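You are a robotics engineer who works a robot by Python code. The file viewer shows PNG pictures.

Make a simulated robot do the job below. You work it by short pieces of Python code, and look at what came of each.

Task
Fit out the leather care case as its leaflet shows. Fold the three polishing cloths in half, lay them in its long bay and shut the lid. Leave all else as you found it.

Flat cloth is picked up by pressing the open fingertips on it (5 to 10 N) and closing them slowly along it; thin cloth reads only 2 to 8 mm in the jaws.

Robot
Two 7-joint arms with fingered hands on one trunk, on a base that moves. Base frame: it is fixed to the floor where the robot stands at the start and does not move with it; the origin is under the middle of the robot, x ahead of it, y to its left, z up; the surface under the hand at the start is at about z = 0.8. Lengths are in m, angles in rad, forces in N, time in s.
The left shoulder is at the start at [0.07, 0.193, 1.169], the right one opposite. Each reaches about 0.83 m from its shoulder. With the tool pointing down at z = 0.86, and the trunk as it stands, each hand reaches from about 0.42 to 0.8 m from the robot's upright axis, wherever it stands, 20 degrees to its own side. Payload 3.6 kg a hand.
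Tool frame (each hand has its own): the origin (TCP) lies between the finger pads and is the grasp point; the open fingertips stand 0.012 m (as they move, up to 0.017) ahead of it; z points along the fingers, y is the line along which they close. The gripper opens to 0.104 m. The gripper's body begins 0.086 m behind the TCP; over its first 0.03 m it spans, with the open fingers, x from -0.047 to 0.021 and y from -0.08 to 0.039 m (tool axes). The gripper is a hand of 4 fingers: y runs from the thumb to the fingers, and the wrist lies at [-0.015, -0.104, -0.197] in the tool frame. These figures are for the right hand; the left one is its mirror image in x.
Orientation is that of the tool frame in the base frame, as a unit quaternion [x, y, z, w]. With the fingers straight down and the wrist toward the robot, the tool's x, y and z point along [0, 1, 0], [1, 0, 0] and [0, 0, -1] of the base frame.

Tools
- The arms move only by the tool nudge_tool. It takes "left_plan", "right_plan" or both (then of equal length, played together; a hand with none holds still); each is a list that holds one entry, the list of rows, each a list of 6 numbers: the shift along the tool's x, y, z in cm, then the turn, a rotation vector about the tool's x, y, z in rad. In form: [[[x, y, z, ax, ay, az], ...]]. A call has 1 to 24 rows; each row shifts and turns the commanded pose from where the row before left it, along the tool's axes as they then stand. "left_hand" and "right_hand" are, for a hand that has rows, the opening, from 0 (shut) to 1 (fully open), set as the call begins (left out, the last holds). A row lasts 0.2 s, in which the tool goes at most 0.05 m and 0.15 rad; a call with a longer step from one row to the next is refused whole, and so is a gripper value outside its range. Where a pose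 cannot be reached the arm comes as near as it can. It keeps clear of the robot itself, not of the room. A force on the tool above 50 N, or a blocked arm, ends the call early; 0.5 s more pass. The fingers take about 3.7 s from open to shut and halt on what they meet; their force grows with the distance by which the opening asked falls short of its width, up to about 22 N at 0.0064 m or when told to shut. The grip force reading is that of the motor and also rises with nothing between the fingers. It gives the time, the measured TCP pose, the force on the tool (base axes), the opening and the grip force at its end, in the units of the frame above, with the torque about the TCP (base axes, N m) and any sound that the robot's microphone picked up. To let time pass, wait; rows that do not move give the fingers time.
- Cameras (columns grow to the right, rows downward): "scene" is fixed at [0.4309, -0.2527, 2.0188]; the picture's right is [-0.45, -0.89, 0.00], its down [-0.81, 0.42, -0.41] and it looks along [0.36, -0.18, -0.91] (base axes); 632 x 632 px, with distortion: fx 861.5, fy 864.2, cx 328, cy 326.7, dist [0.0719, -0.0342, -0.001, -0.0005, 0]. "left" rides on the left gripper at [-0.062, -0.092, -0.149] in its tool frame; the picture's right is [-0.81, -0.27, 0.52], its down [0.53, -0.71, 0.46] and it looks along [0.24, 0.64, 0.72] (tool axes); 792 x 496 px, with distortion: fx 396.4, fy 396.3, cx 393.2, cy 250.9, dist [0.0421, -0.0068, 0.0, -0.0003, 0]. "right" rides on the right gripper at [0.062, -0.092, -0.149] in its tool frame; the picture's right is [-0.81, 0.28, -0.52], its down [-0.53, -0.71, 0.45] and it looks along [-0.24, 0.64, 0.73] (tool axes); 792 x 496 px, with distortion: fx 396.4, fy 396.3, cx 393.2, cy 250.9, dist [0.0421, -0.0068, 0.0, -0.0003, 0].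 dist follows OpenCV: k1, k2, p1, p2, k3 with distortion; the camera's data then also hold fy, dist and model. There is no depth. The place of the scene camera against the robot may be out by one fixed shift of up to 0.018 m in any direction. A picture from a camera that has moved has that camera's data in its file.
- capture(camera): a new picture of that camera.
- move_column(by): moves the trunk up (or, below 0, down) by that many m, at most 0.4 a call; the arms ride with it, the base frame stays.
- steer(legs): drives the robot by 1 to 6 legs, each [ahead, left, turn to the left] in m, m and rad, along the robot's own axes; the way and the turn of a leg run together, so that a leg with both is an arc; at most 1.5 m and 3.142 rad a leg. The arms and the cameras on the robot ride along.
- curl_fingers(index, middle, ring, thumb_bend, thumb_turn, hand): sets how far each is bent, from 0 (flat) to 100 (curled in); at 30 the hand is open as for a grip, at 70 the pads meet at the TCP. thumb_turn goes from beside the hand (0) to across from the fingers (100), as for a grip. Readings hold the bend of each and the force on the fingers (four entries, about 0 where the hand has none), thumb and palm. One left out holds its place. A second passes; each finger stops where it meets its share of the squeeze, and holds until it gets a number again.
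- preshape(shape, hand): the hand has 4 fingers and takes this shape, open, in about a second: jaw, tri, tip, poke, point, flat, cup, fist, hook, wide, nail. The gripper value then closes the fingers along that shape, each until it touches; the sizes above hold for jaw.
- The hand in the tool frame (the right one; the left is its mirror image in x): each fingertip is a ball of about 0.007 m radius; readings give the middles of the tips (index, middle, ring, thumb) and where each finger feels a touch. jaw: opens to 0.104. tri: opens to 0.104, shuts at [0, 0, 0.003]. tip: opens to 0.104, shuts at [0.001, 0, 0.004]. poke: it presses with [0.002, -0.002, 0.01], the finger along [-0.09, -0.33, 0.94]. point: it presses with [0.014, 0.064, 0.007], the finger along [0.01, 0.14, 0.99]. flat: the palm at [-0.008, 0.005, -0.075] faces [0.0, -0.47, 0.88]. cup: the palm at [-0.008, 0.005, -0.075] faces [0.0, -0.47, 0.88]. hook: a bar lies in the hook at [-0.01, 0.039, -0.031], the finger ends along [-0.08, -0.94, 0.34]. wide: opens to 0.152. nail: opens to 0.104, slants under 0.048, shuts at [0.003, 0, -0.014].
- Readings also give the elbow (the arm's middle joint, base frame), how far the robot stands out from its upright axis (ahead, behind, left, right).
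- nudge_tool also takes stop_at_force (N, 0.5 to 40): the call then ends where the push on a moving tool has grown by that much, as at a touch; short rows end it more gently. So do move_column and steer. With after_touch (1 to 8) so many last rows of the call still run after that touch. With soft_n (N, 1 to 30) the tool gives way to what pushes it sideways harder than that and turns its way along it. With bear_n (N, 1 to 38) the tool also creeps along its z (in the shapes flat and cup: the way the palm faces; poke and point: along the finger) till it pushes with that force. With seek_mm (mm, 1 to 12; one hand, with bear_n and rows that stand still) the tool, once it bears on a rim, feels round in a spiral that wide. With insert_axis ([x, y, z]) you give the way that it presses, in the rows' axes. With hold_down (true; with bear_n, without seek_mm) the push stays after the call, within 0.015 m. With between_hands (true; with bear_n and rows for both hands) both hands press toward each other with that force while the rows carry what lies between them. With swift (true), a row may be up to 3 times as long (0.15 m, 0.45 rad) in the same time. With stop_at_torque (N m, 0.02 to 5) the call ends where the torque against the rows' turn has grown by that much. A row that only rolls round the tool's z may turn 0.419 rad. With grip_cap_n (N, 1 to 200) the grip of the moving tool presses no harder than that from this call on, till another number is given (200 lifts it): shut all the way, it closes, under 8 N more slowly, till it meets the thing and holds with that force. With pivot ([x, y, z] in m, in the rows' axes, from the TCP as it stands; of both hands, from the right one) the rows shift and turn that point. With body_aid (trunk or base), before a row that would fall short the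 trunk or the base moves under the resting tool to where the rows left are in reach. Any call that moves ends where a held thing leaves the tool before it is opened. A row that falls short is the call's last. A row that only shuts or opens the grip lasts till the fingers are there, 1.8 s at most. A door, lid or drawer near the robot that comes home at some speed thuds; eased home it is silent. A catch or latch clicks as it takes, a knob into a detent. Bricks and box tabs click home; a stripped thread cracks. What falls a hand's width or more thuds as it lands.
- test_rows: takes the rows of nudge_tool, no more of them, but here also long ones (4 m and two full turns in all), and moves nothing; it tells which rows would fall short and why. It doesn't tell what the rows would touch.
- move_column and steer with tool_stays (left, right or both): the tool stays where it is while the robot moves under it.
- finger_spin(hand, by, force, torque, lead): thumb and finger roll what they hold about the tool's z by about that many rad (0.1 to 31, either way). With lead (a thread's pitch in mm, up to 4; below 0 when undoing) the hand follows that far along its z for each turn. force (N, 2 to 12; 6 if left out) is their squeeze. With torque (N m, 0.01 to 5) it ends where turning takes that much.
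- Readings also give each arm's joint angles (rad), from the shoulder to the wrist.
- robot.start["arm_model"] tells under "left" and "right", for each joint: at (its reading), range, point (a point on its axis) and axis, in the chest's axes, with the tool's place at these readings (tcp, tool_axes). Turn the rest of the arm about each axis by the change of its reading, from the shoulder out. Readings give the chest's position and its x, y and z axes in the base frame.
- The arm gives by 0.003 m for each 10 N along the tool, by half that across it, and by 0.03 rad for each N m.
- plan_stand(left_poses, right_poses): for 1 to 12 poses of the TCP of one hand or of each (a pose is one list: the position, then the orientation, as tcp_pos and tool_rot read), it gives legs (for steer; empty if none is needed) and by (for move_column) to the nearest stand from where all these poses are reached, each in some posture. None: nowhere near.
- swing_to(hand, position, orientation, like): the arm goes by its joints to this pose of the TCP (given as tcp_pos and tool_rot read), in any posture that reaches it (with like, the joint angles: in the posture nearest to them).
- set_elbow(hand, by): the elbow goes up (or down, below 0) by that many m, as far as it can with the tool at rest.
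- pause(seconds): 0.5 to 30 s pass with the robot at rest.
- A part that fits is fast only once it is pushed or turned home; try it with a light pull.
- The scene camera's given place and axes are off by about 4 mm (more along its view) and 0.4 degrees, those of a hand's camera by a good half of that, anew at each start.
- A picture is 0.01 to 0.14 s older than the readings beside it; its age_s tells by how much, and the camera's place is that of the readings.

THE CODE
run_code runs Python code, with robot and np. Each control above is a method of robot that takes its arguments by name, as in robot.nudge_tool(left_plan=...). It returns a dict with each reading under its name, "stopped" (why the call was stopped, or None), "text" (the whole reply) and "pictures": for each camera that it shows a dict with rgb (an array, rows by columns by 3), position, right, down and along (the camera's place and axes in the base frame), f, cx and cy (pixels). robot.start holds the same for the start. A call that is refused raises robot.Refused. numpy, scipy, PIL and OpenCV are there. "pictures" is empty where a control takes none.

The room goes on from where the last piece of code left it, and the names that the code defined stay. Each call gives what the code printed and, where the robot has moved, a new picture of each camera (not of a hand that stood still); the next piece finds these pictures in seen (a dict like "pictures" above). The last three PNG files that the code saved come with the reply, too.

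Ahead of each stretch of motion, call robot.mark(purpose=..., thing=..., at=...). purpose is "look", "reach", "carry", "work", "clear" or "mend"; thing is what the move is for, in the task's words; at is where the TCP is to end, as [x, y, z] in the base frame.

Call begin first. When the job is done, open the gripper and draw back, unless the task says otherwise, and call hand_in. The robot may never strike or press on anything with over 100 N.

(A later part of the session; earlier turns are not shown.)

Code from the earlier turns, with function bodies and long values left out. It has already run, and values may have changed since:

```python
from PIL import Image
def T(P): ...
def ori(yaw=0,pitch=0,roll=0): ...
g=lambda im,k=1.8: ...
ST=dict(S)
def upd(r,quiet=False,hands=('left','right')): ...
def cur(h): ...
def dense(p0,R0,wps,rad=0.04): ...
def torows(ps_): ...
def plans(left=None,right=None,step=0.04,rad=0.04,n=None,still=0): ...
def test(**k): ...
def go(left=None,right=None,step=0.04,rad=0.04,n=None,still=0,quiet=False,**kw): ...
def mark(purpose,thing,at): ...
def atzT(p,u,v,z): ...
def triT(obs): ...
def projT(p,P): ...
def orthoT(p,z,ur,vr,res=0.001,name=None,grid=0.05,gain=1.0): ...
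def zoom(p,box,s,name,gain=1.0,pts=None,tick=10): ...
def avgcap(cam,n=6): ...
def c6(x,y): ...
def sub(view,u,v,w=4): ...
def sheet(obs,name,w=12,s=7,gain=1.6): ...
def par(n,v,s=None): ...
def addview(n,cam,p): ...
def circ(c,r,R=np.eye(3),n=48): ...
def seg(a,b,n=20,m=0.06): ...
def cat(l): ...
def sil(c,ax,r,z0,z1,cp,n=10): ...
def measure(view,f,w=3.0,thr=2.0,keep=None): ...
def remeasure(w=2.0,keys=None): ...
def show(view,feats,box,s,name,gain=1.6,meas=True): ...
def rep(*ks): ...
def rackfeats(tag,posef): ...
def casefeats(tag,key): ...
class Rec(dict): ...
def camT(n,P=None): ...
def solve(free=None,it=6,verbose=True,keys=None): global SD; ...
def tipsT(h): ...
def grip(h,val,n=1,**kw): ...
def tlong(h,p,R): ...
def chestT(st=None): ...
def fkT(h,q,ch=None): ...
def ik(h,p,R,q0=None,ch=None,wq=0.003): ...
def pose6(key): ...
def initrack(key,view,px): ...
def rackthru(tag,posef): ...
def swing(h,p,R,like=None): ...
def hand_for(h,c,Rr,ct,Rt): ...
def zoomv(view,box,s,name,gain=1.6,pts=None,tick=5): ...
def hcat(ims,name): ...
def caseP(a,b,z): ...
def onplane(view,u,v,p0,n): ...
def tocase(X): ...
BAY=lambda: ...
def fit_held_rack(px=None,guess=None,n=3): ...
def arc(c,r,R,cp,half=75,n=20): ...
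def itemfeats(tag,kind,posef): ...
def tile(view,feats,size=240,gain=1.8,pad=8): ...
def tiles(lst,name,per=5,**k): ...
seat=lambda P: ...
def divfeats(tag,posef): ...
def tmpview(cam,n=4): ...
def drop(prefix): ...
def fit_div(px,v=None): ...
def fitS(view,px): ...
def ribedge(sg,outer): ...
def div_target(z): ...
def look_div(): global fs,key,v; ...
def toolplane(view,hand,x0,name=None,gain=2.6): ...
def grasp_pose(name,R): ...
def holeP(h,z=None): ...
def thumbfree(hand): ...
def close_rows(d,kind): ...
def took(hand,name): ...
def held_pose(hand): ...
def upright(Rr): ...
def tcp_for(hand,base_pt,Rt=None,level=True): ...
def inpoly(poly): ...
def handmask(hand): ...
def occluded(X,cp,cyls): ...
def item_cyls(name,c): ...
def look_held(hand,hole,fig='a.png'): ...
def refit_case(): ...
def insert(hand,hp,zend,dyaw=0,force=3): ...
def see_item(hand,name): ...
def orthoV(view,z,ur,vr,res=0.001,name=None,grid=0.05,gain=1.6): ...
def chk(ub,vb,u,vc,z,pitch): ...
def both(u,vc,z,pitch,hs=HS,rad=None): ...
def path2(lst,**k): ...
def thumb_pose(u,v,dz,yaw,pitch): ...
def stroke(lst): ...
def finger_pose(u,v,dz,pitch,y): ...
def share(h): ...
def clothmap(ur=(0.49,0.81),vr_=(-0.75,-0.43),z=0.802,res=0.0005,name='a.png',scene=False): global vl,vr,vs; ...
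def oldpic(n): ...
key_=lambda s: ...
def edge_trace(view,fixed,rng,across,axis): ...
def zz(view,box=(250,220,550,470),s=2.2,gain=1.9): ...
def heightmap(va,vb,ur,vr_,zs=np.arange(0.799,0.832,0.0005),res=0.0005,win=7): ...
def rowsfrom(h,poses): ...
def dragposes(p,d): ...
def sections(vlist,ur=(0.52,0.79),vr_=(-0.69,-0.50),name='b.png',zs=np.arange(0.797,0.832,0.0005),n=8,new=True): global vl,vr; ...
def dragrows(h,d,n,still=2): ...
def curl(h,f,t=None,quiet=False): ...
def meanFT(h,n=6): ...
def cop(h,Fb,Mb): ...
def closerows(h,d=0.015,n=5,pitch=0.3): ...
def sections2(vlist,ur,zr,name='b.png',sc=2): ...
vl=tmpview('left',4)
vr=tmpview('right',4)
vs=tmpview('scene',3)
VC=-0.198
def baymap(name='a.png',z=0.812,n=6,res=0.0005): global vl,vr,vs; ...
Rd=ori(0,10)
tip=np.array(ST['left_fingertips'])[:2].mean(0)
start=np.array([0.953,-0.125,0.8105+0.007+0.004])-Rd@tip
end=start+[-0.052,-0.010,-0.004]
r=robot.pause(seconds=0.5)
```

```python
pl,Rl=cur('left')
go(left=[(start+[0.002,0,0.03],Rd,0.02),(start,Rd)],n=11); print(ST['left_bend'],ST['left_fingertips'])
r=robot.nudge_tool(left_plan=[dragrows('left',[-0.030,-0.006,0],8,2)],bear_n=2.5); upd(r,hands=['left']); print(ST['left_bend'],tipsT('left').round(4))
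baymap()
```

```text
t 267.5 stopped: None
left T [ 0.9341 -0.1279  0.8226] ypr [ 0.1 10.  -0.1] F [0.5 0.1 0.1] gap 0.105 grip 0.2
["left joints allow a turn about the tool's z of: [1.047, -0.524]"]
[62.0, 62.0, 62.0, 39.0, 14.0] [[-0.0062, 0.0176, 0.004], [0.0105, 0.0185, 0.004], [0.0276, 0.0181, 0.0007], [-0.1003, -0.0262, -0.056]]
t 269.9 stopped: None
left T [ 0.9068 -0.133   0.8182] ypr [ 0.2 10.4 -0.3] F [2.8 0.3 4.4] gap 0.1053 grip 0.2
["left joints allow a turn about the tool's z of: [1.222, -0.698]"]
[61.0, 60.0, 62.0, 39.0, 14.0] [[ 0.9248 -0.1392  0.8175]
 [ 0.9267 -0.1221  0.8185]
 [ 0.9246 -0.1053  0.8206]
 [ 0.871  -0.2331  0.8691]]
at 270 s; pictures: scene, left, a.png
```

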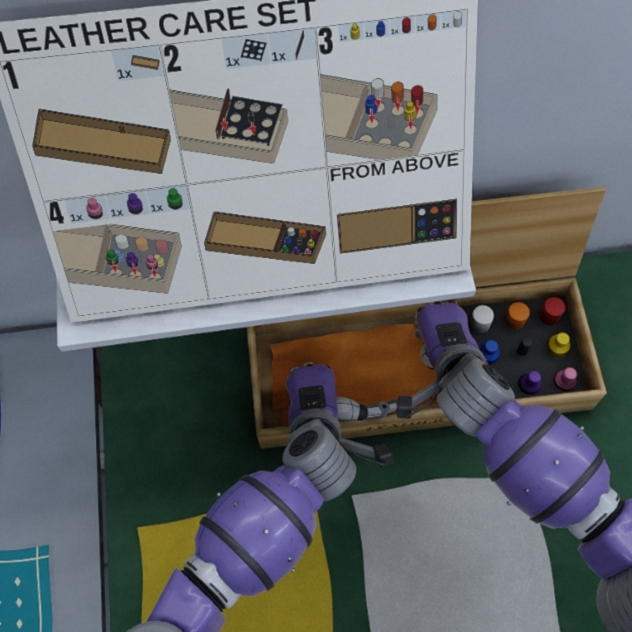

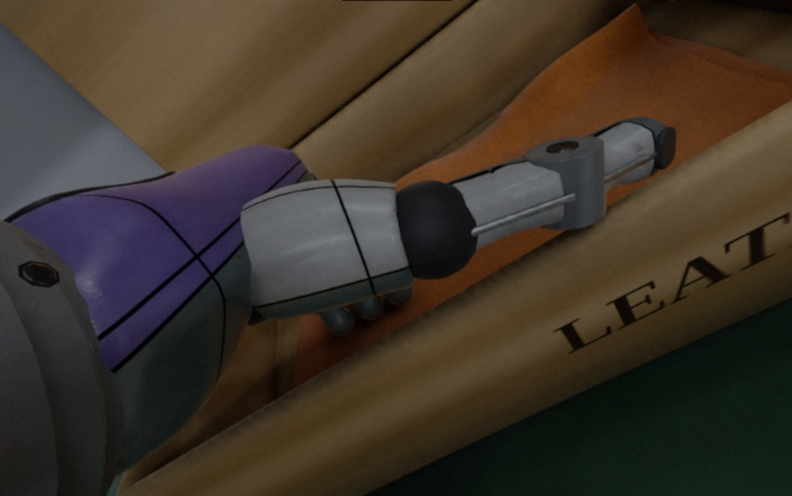

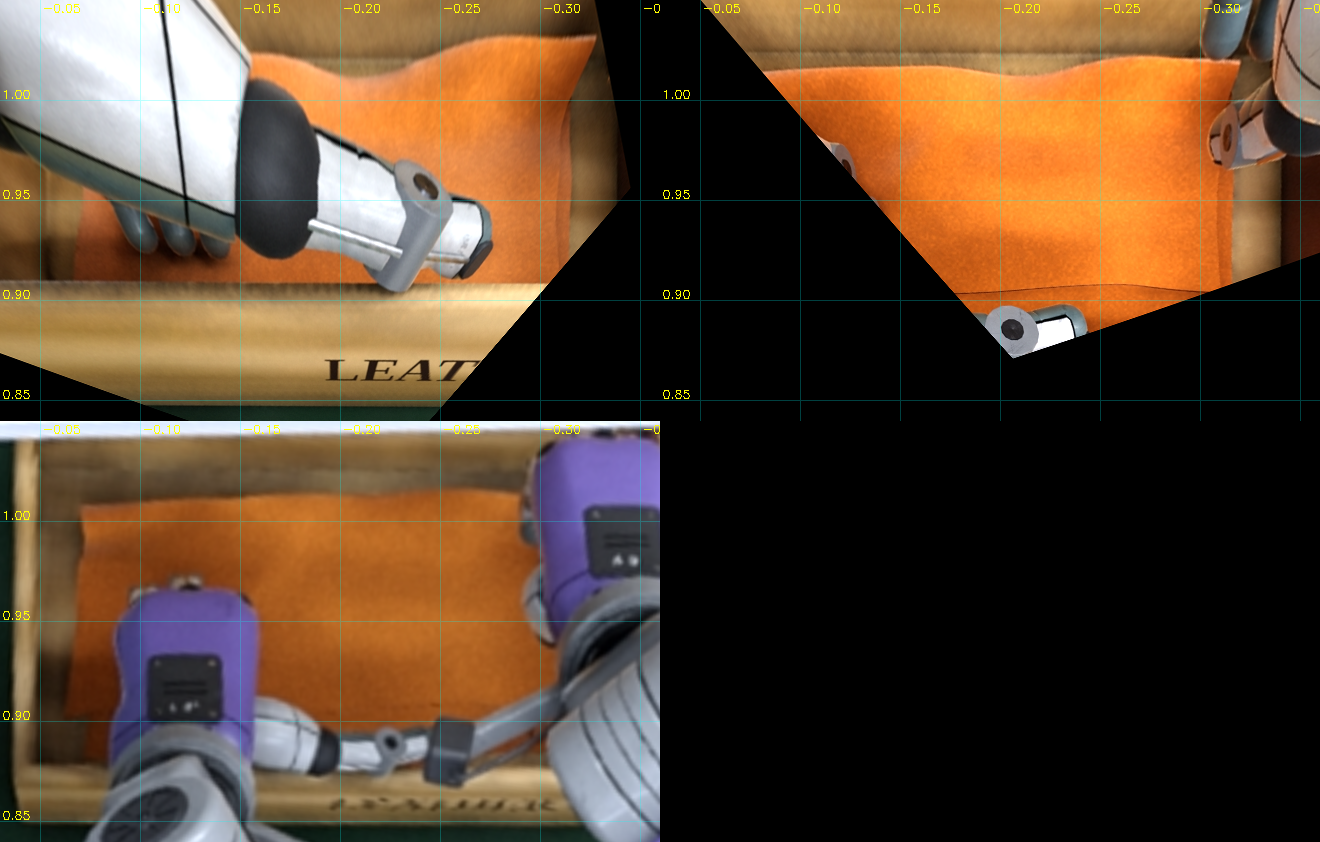

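```python
r=robot.curl_fingers(thumb_turn=0,thumb_bend=62,hand='left'); upd(r,hands=['left']); print(ST['left_bend'],tipsT('left').round(4))
mark('mend','orange polishing cloth',[0.877,-0.137,0.818])
r=robot.nudge_tool(left_plan=[dragrows('left',[-0.030,-0.005,0],8,0)],bear_n=2.5); upd(r,hands=['left']); print(ST['left_bend'],tipsT('left').round(4),T(ST['left_ft_torque']),r.get('left_touch'))
baymap()
```

```text
t 270.8 stopped: None
left T [ 0.9068 -0.133   0.8182] ypr [ 0.2 10.4 -0.3] F [2.8 0.2 4.5] gap 0.098 grip 0.2
[61.0, 60.0, 62.0, 54.0, 5.0] [[ 0.9248 -0.1392  0.8175]
 [ 0.9267 -0.1221  0.8185]
 [ 0.9246 -0.1053  0.8206]
 [ 0.9003 -0.227   0.8838]]
t 272.9 stopped: None
left T [ 0.8772 -0.1378  0.8184] ypr [ 0.1 10.5 -0.2] F [3.  0.8 5.1] gap 0.0996 grip 0.3
["left joints allow a turn about the tool's z of: [1.571, -0.873]"]
[61.0, 59.0, 62.0, 40.0, 13.0] [[ 0.8953 -0.1439  0.8177]
 [ 0.8968 -0.1267  0.8167]
 [ 0.8951 -0.1101  0.8209]
 [ 0.8724 -0.2322  0.8863]] [ 0.0299 -0.053  -0.04  ] None
at 273 s; pictures: scene, left, a.png
```

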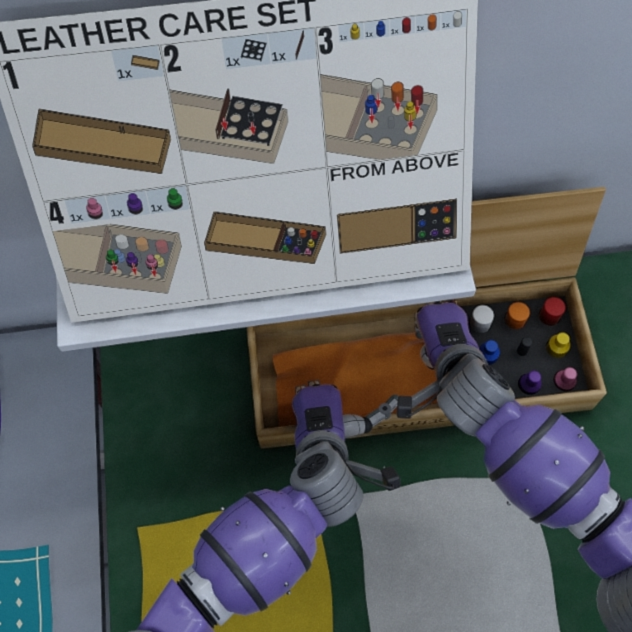

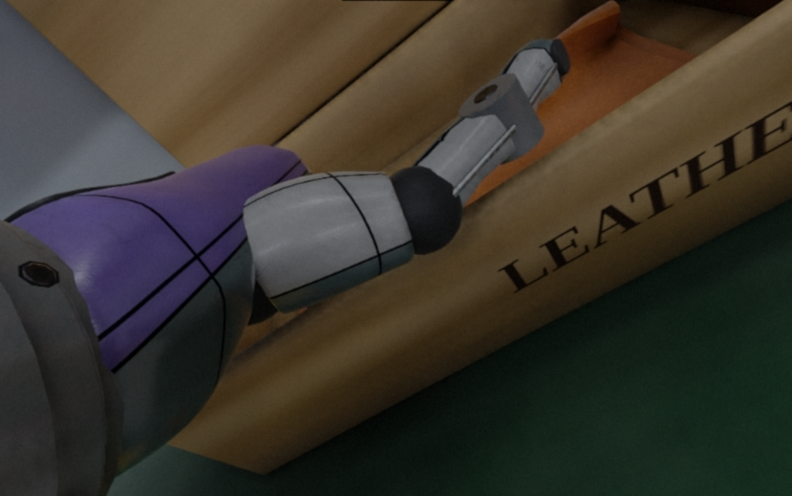

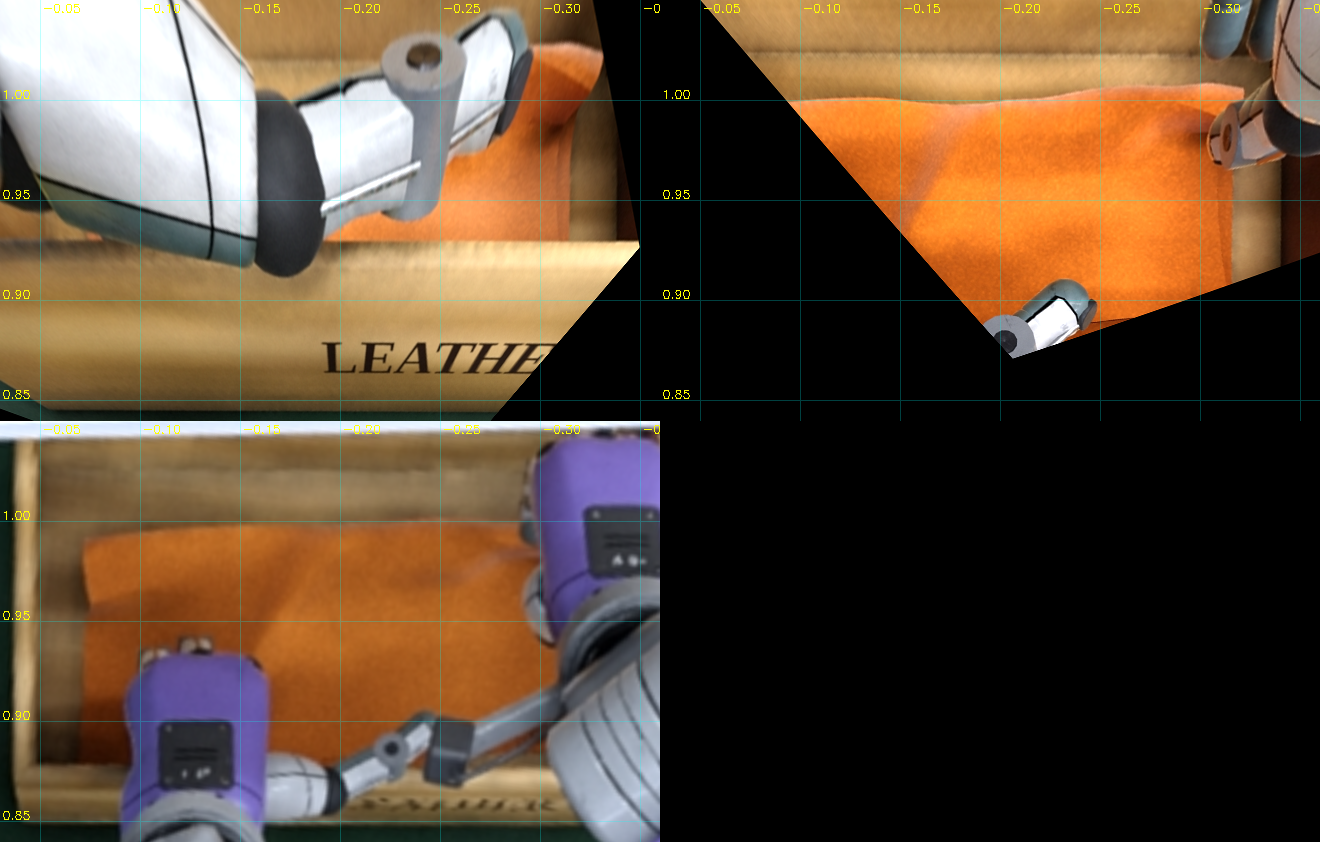

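```python
pl,Rl=cur('left'); pr,Rr=cur('right'); Rp=ori(0,-1.5)
WL=np.array([0.645,-0.191,0.85]); WR=np.array([0.645,-0.381,0.85])
k=dict(left=[(pl+[0.012,0,0.03],Rl,0.01),(np.array([0.885,-0.135,0.925]),ori(0,10),0.04),(np.array([0.72,-0.18,0.91]),ori(0,0),0.06),(WL,Rp)],
       right=[(np.array([0.945,-0.30,0.925]),ori(0,14),0.03),(np.array([0.72,-0.375,0.91]),ori(0,0),0.06),(WR,Rp)])
ok=test(left=k['left']+[(WL+[-0.035,0,-0.037],Rp)],right=k['right']+[(WR+[-0.035,0,-0.037],Rp)],n=20)
if ok:
    mark('reach','white polishing cloth',WL)
    go(**k,n=20,left_hand=0.28,right_hand=0.28); print(ST['left_bend'],ST['left_fingertips'],ST['right_fingertips'])
    clothmap(ur=(0.49,0.81),vr_=(-0.445,-0.125),name='a.png',scene=True)
    Image.fromarray(orthoV(vs,0.812,(0.84,1.05),(-0.36,-0.03),0.0004,gain=1.7)).save('b.png')
```

```text
20 rows: every row is in reach
t 277.3 stopped: None
left T [ 0.6435 -0.1915  0.8495] ypr [ 0.1 -2.   0.1] F [ 0.3 -0.2  0. ] gap 0.0297 grip 0.0
right T [ 0.6447 -0.3801  0.8519] ypr [-0.4 -1.9 -0.2] F [-0.3 -0.2  0. ] gap 0.0286 grip 0.0
["left joints allow a turn about the tool's z of: [4.189, -1.571]", "right joints allow a turn about the tool's z of: [1.745, -4.014]"]
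[59.0, 59.0, 59.0, 58.0, 100.0] [[-0.0056, 0.0203, 0.0046], [0.0107, 0.022, 0.0038], [0.0279, 0.0217, -0.0004], [0.0001, -0.0228, 0.0033]] [[0.0065, 0.0219, 0.0041], [-0.0106, 0.0218, 0.0045], [-0.0283, 0.0218, 0.0001], [-0.0002, -0.0231, 0.0028]]
at 277 s; pictures: scene, right, left, a.png, b.png
```

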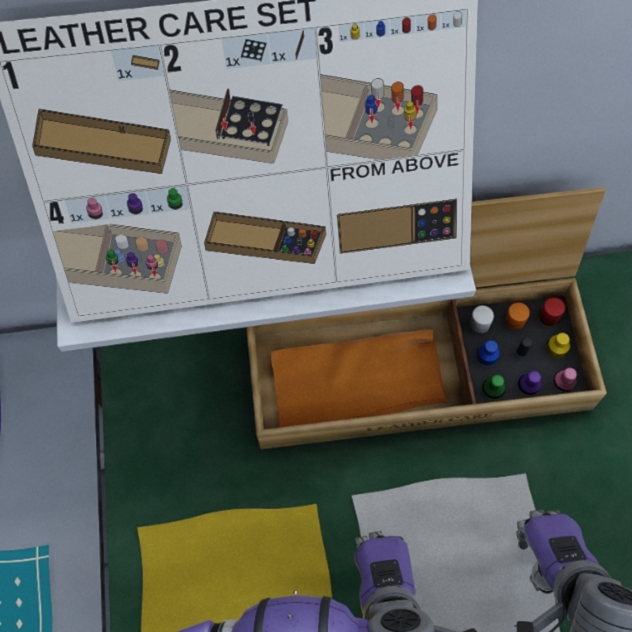

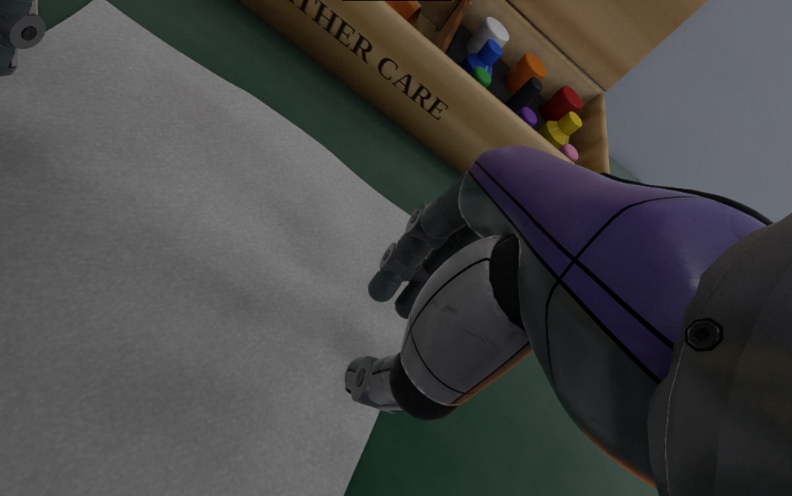

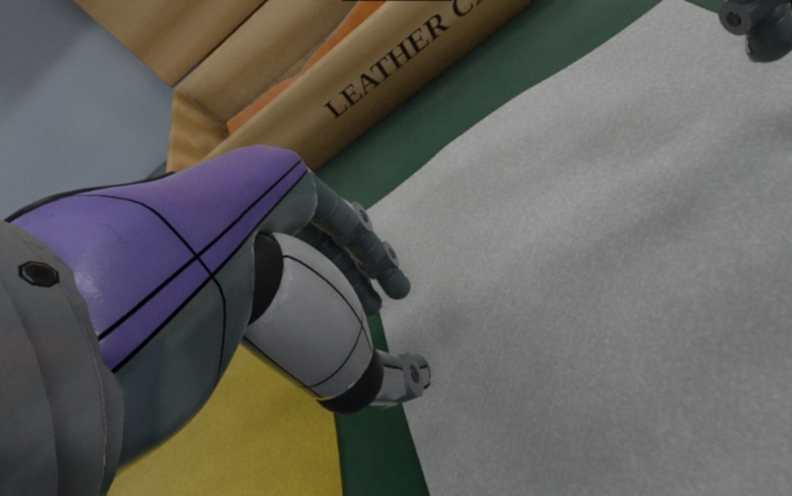

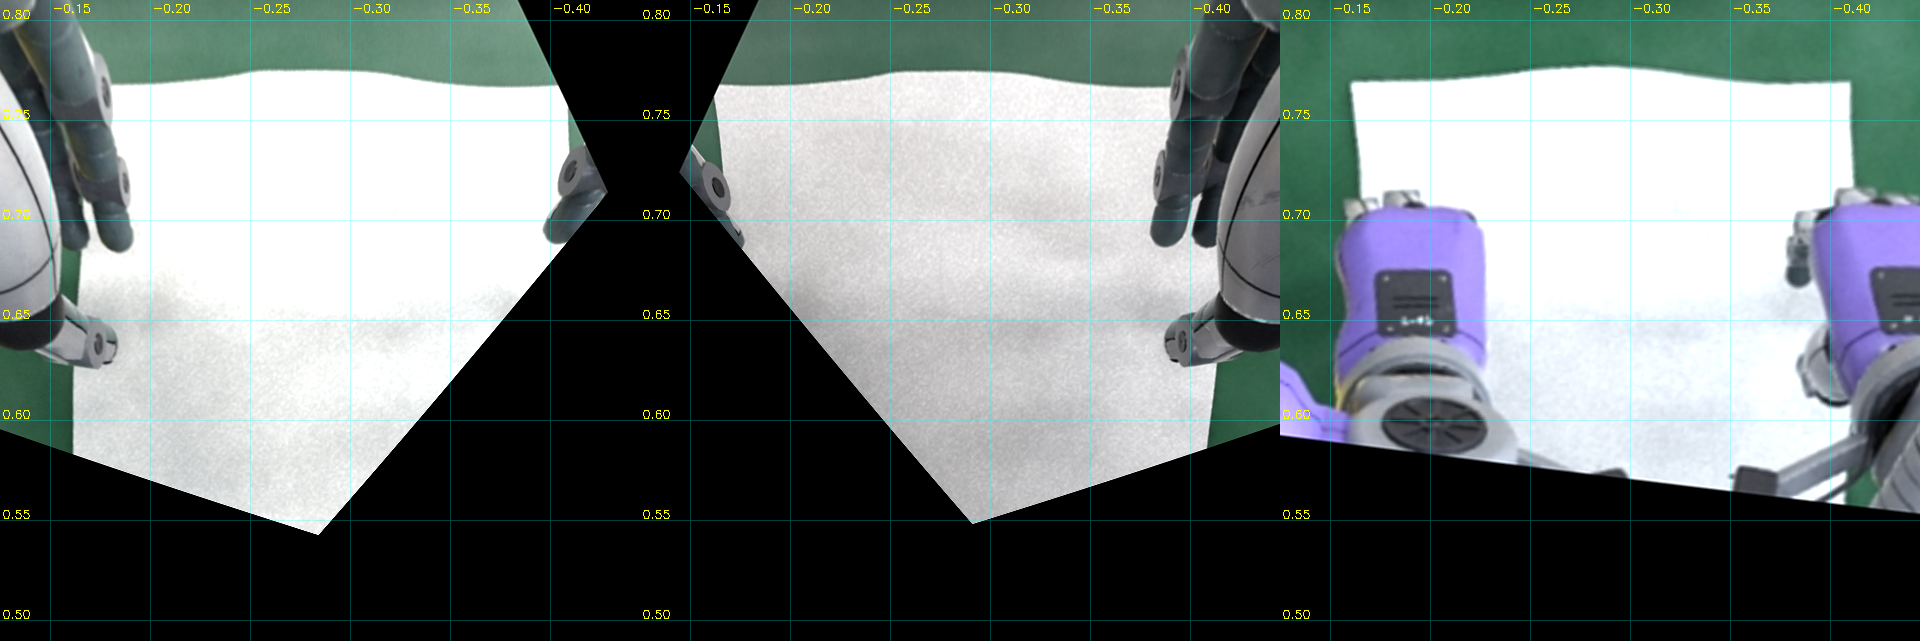

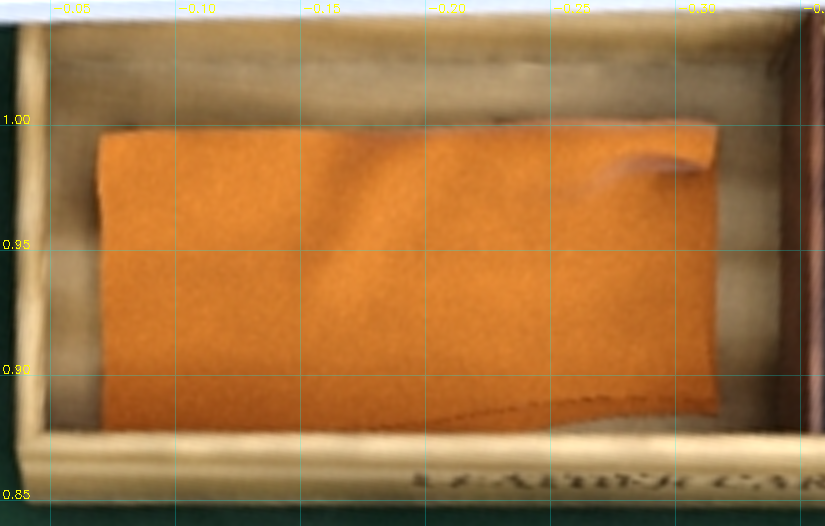

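```python
sections((-0.22,-0.25,-0.285,-0.32,-0.35),ur=(0.56,0.79),vr_=(-0.375,-0.195),zs=np.arange(0.797,0.815,0.0005))
```

```text
at 277 s; pictures: b.png
```

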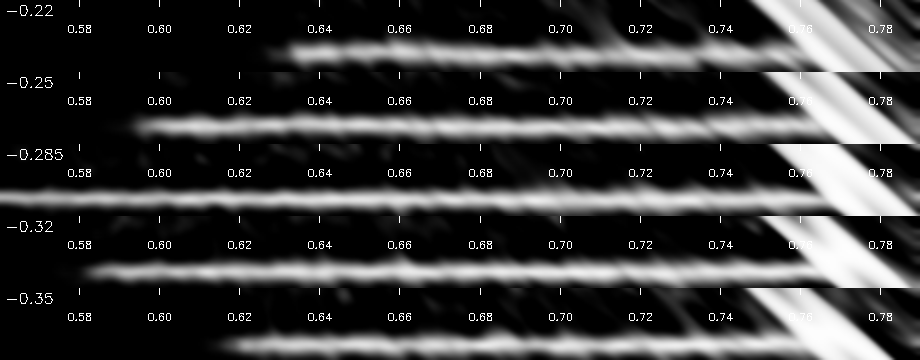

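```python
mark('work','white polishing cloth',[0.625,-0.193,0.813])
go(left=[(np.array([0.644,-0.193,0.8148]),Rp)],right=[(np.array([0.644,-0.383,0.8148]),Rp)],n=4)
print(tipsT('left').round(4),tipsT('right').round(4))
r=robot.nudge_tool(left_plan=[dragrows('left',[-0.019,0,0],5)],right_plan=[dragrows('right',[-0.019,0,0],5)],bear_n=4); upd(r)
for h in('left','right'): print(h,share(h),'\n',tipsT(h).round(4))
def cmap2(ur,vr_,name='a.png',gl=1.3,gr=2.0,n=6):
    global vl,vr
    vl=tmpview('left',n); vr=tmpview('right',n)
    Image.fromarray(np.hstack([orthoV(vv,0.802,ur,vr_,0.0005,gain=gn) for vv,gn in((vl,gl),(vr,gr))])).save(name)
cmap2((0.49,0.81),(-0.445,-0.125))
sections((-0.22,-0.24,-0.26,-0.285,-0.31,-0.335,-0.355),ur=(0.53,0.79),vr_=(-0.385,-0.19),new=False)
```

```text
t 278.6 stopped: None
left T [ 0.6442 -0.1934  0.8149] ypr [ 0.1 -1.5  0.1] F [0.2 0.1 0. ] gap 0.0297 grip 0.0
right T [ 0.6437 -0.383   0.8149] ypr [ 0.3 -1.3  0.1] F [-0.7 -0.5 -0.1] gap 0.0286 grip 0.1
["left joints allow a turn about the tool's z of: [4.363, -1.571]", "right joints allow a turn about the tool's z of: [1.745, -4.014]"]
[[ 0.6644 -0.199   0.8098]
 [ 0.6661 -0.1827  0.8105]
 [ 0.6659 -0.1655  0.8148]
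 [ 0.6213 -0.1933  0.8122]] [[ 0.6655 -0.3764  0.8103]
 [ 0.6655 -0.3935  0.8099]
 [ 0.6657 -0.4112  0.8142]
 [ 0.6206 -0.3834  0.8126]]
t 280.5 stopped: None
left T [ 0.6269 -0.1933  0.8128] ypr [ 0.2 -1.1 -0.1] F [3.  0.2 3.7] gap 0.0311 grip 0.0
right T [ 0.6263 -0.3831  0.8125] ypr [ 0.3 -1.1 -0. ] F [ 2.2 -0.6  3.1] gap 0.0313 grip 0.0
["left joints allow a turn about the tool's z of: [4.363, -1.396]", "right joints allow a turn about the tool's z of: [1.571, -4.189]"]
left 0.0206 
 [[ 0.6491 -0.1991  0.808 ]
 [ 0.6488 -0.1826  0.8086]
 [ 0.6485 -0.1654  0.8128]
 [ 0.6041 -0.1933  0.8099]]
right 0.0386 
 [[ 0.6468 -0.3773  0.8081]
 [ 0.6495 -0.3939  0.8081]
 [ 0.6482 -0.4113  0.812 ]
 [ 0.6031 -0.3834  0.8102]]
at 281 s; pictures: scene, right, left, a.png, b.png
```

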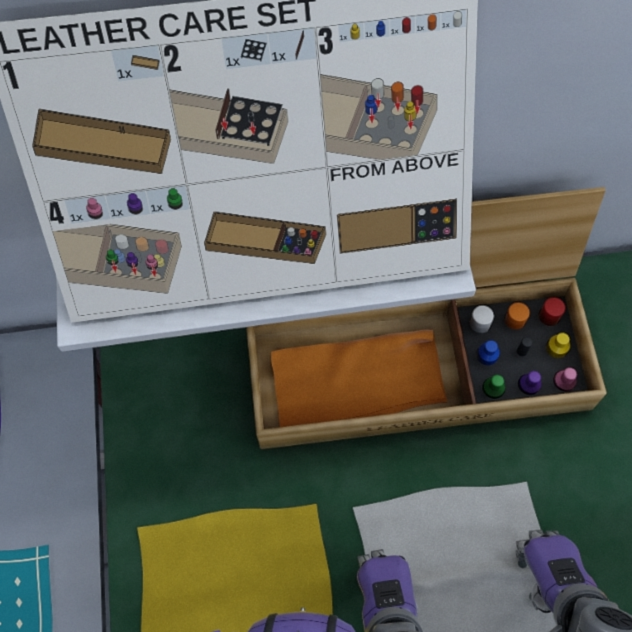

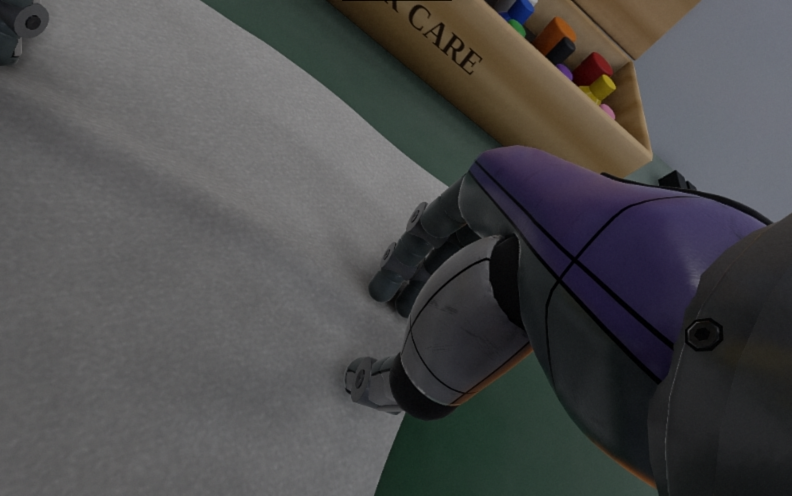

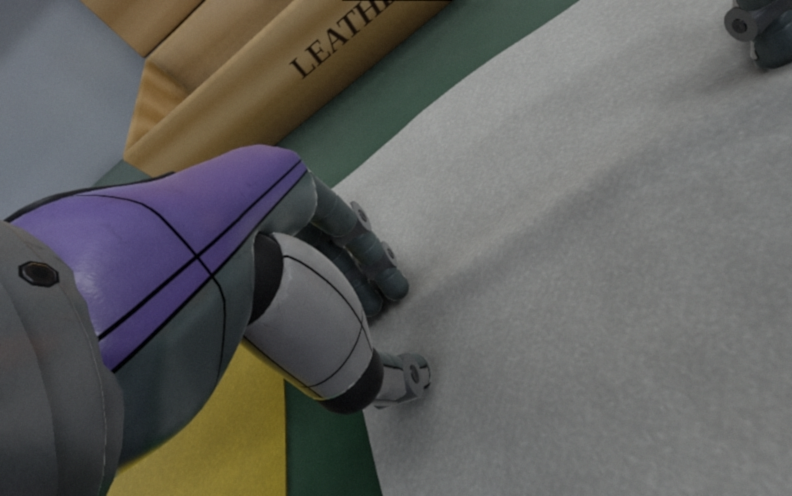

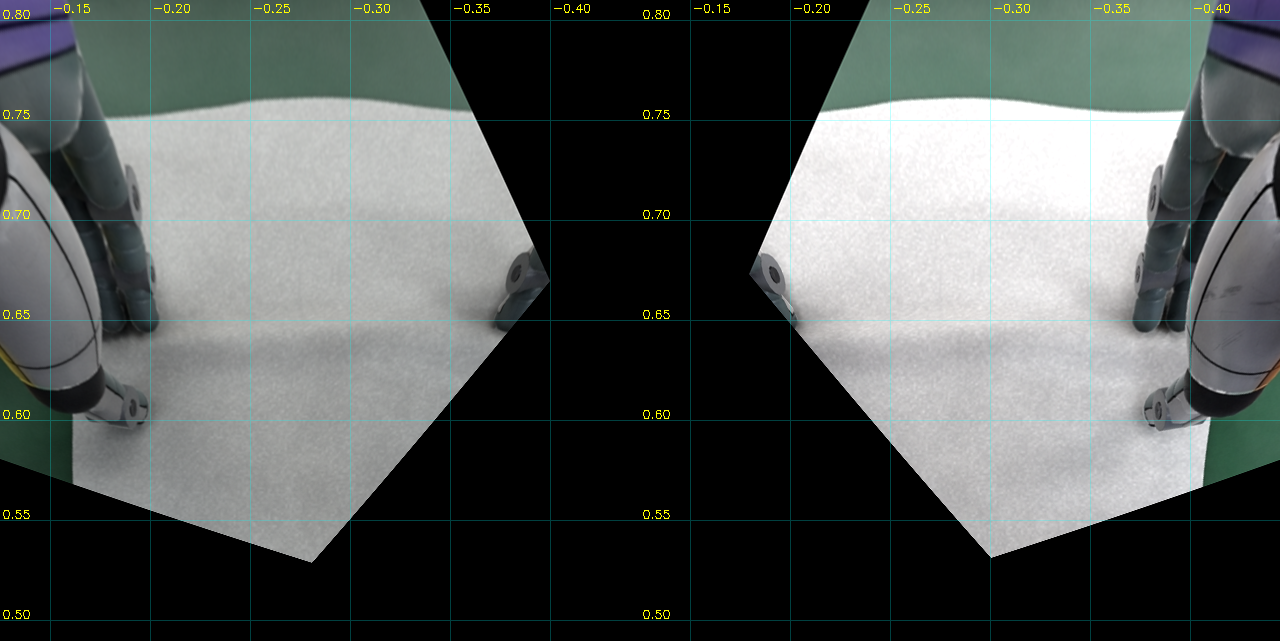

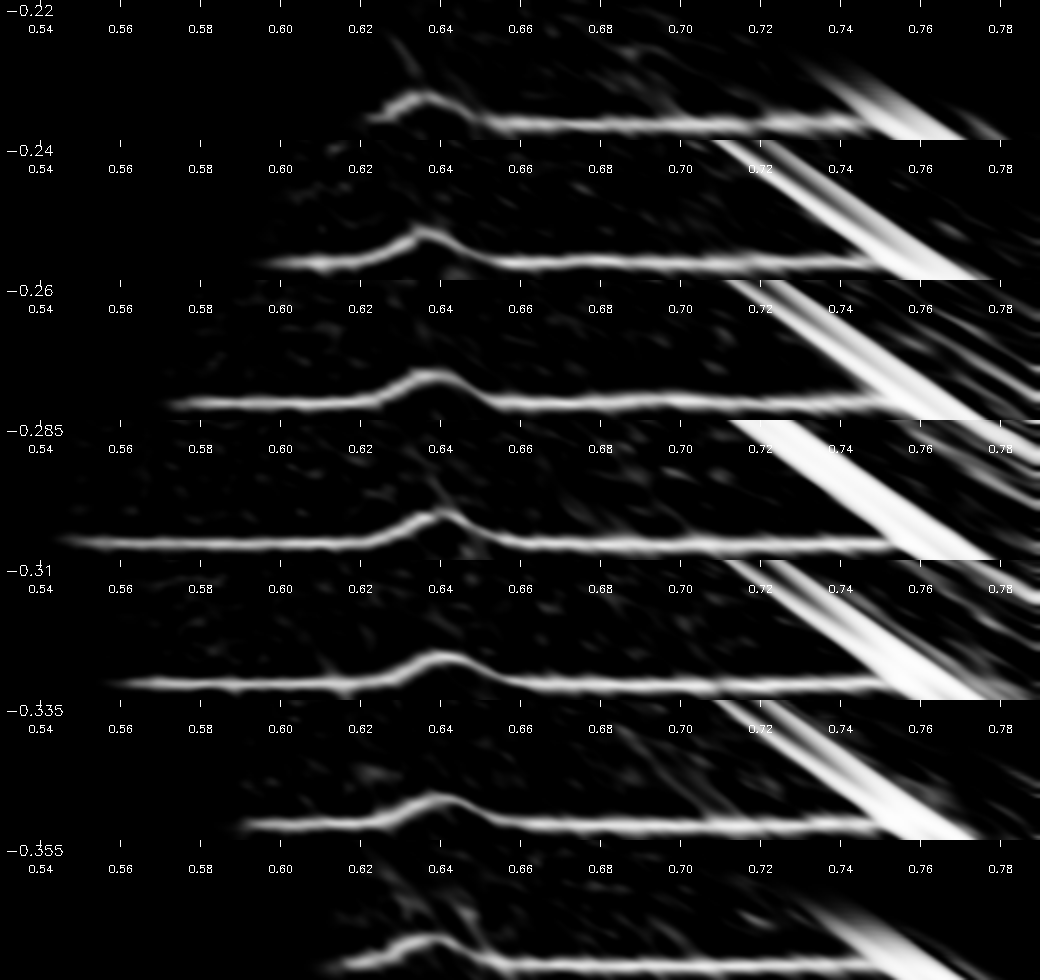

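```python
r=robot.nudge_tool(left_plan=[dragrows('left',[-0.013,0,0],4,0)],right_plan=[dragrows('right',[-0.015,0,0],4,0)],bear_n=4); upd(r)
for h in('left','right'): print(h,share(h),'\n',tipsT(h).round(4))
cmap2((0.47,0.79),(-0.445,-0.125),gr=1.7)
sections((-0.22,-0.24,-0.26,-0.285,-0.31,-0.335,-0.355),ur=(0.51,0.77),vr_=(-0.385,-0.19),new=False)
Image.fromarray(np.hstack([zoomv(vl,(330,250,490,440),4,None,gain=1.5),zoomv(vr,(300,250,460,440),4,None,gain=2.0)])).save('c.png')
```

```text
t 282.0 stopped: None
left T [ 0.613  -0.1935  0.813 ] ypr [ 0.1 -1.2  0. ] F [ 1.5 -0.4  3.9] gap 0.0297 grip 0.1
right T [ 0.611  -0.383   0.8131] ypr [ 0.3 -1.1  0.2] F [ 1.4 -0.1  3.8] gap 0.0286 grip 0.0
["left joints allow a turn about the tool's z of: [4.538, -1.222]", "right joints allow a turn about the tool's z of: [1.571, -4.189]"]
left 0.0219 
 [[ 0.6351 -0.1993  0.8081]
 [ 0.6328 -0.1813  0.8079]
 [ 0.6346 -0.1656  0.8129]
 [ 0.5901 -0.1934  0.8102]]
right 0.0321 
 [[ 0.6334 -0.3767  0.8074]
 [ 0.6299 -0.3937  0.8102]
 [ 0.633  -0.4112  0.8125]
 [ 0.5879 -0.3833  0.8107]]
at 282 s; pictures: scene, right, left, a.png, b.png, c.png
```

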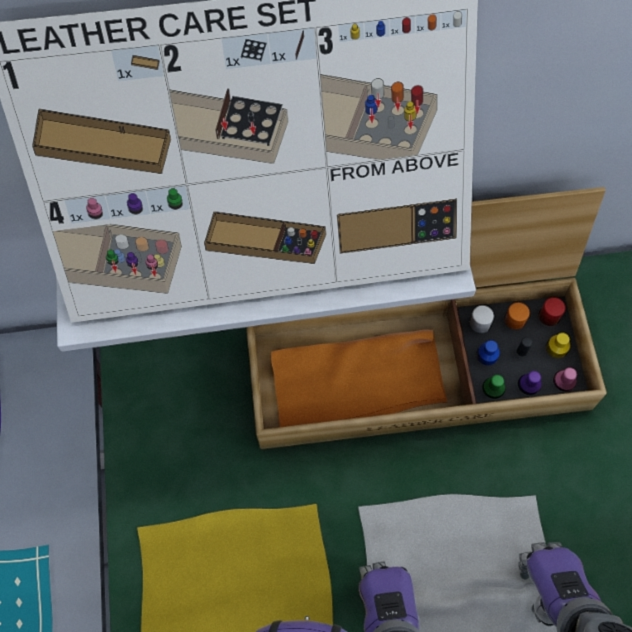

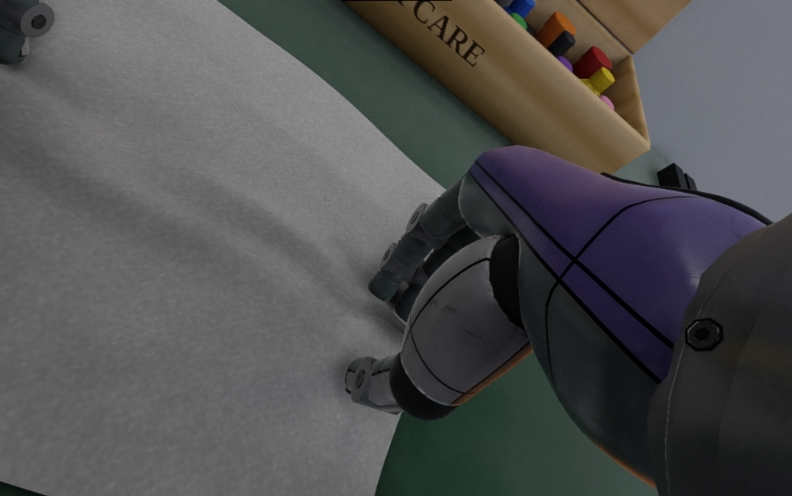

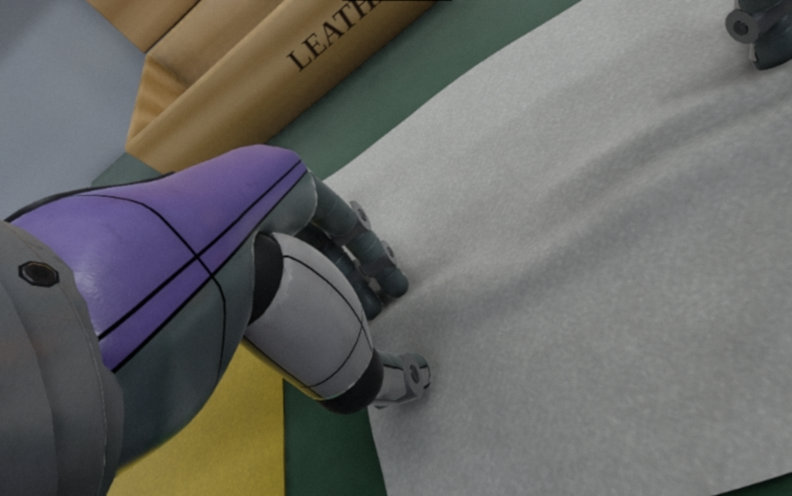

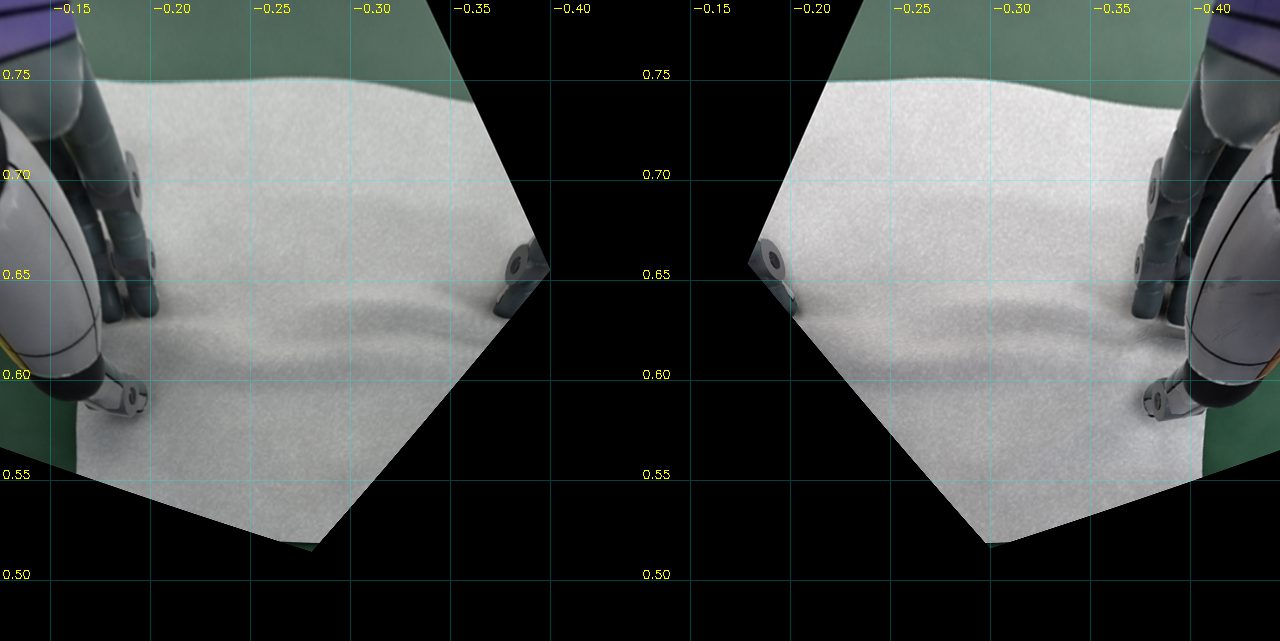

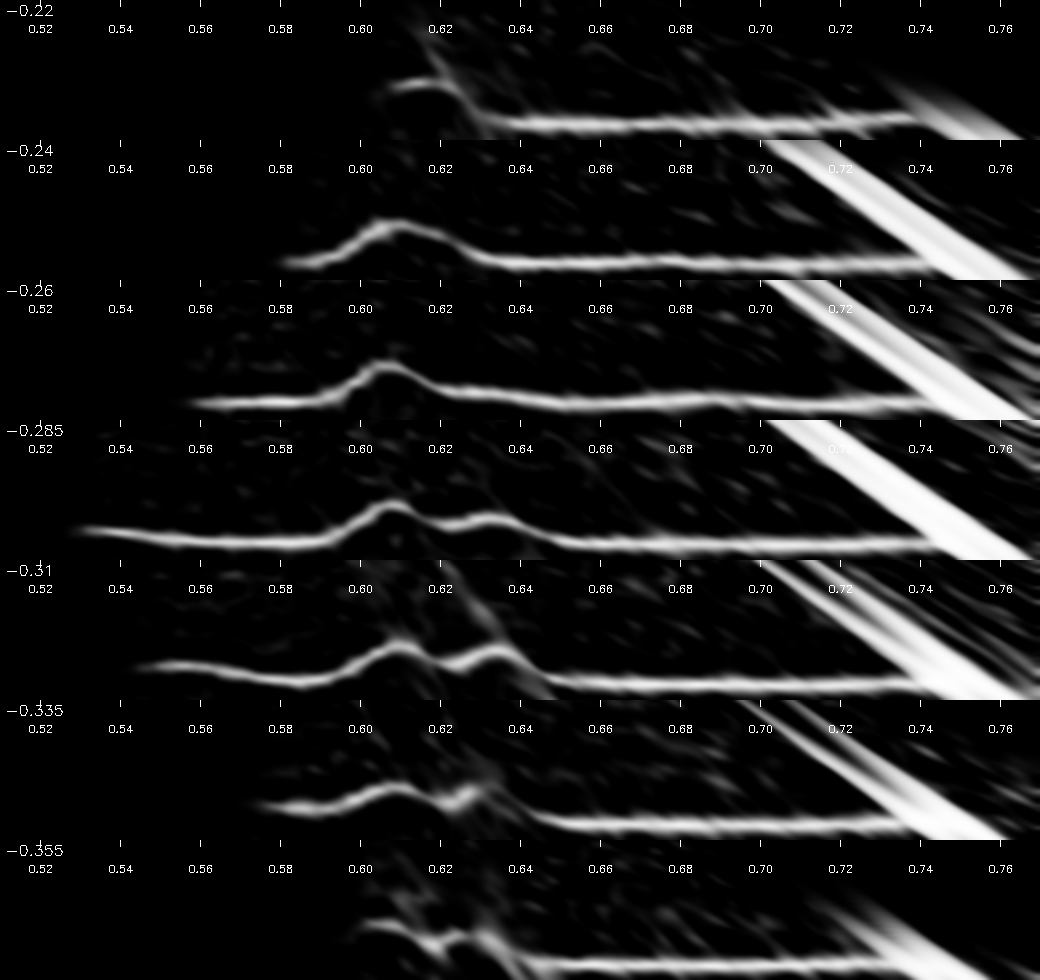

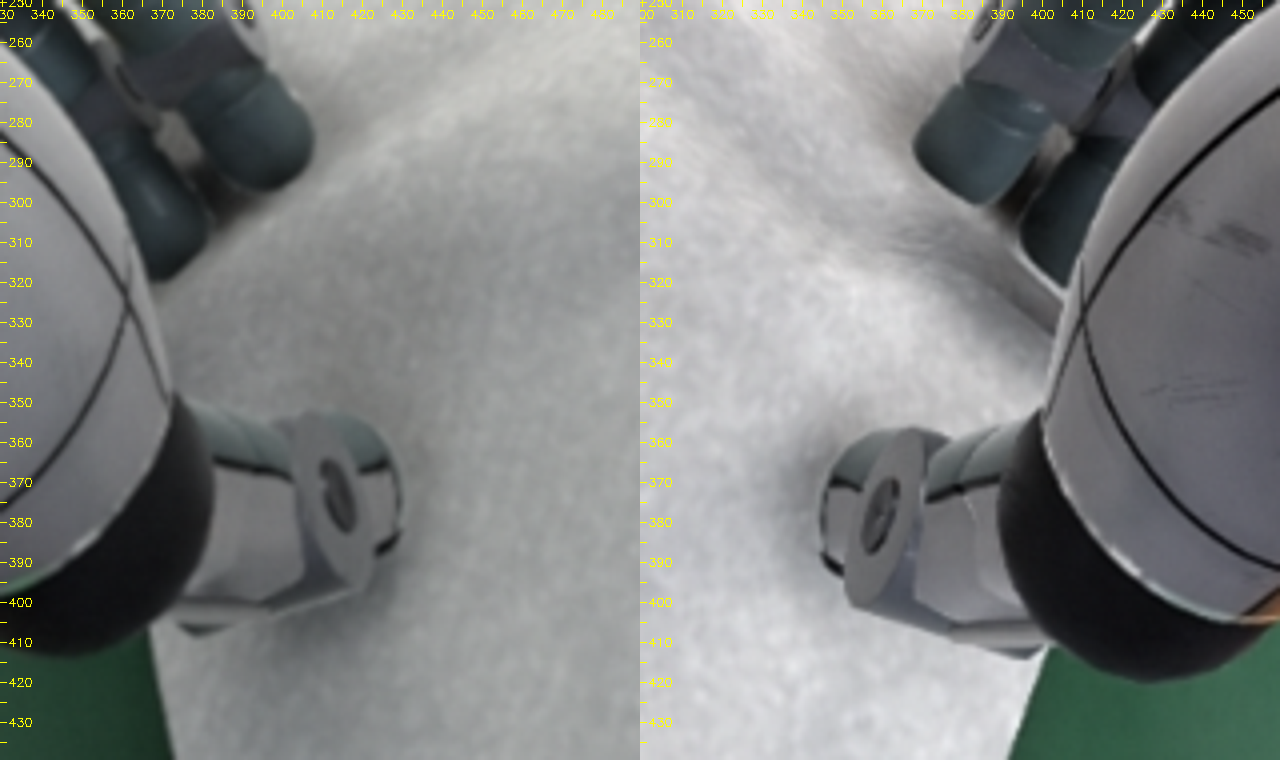

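```python
mark('work','white polishing cloth',[0.611,-0.193,0.813])
pl,Rl=cur('left')
go(left=[(pl+[0.001,0,0.007],ori(0,-3),0.002),(pl+[0.017,0,0.007],ori(0,-3),0.002),(pl+[0.017,0,0.002],ori(0,-2.5))],n=4)
print(tipsT('left').round(4))
r=robot.nudge_tool(left_plan=[dragrows('left',[-0.020,0,0],5)],bear_n=5); upd(r,hands=['left'])
for h in('left','right'): print(h,share(h),'\n',tipsT(h).round(4))
cmap2((0.47,0.79),(-0.445,-0.125),gr=1.7)
sections((-0.22,-0.24,-0.26,-0.285,-0.31,-0.335,-0.355),ur=(0.51,0.77),vr_=(-0.385,-0.19),new=False)
Image.fromarray(np.hstack([zoomv(vl,(330,250,490,440),4,None,gain=1.5),zoomv(vr,(300,250,460,440),4,None,gain=2.0)])).save('c.png')
```

```text
t 283.2 stopped: None
left T [ 0.6298 -0.1937  0.8141] ypr [ 0.1 -3.  -0. ] F [0.1 0.1 0.6] gap 0.03 grip 0.0
["left joints allow a turn about the tool's z of: [4.363, -1.396]"]
[[ 0.6518 -0.1994  0.8086]
 [ 0.6517 -0.182   0.8087]
 [ 0.6515 -0.1657  0.8134]
 [ 0.6069 -0.1936  0.812 ]]
t 285.2 stopped: None
left T [ 0.6107 -0.1937  0.8134] ypr [ 0.1 -2.6 -0.1] F [ 2.9 -0.7  4.3] gap 0.0262 grip 1.4
["left joints allow a turn about the tool's z of: [4.538, -1.222]"]
left 0.026 
 [[ 0.627  -0.1997  0.8094]
 [ 0.6326 -0.1821  0.8081]
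 [ 0.6255 -0.165   0.813 ]
 [ 0.5945 -0.1951  0.8124]]
right 0.0268 
 [[ 0.6317 -0.3776  0.8078]
 [ 0.6323 -0.3946  0.8081]
 [ 0.6324 -0.4121  0.8119]
 [ 0.5874 -0.384   0.8101]]
at 285 s; pictures: scene, left, a.png, b.png, c.png
```

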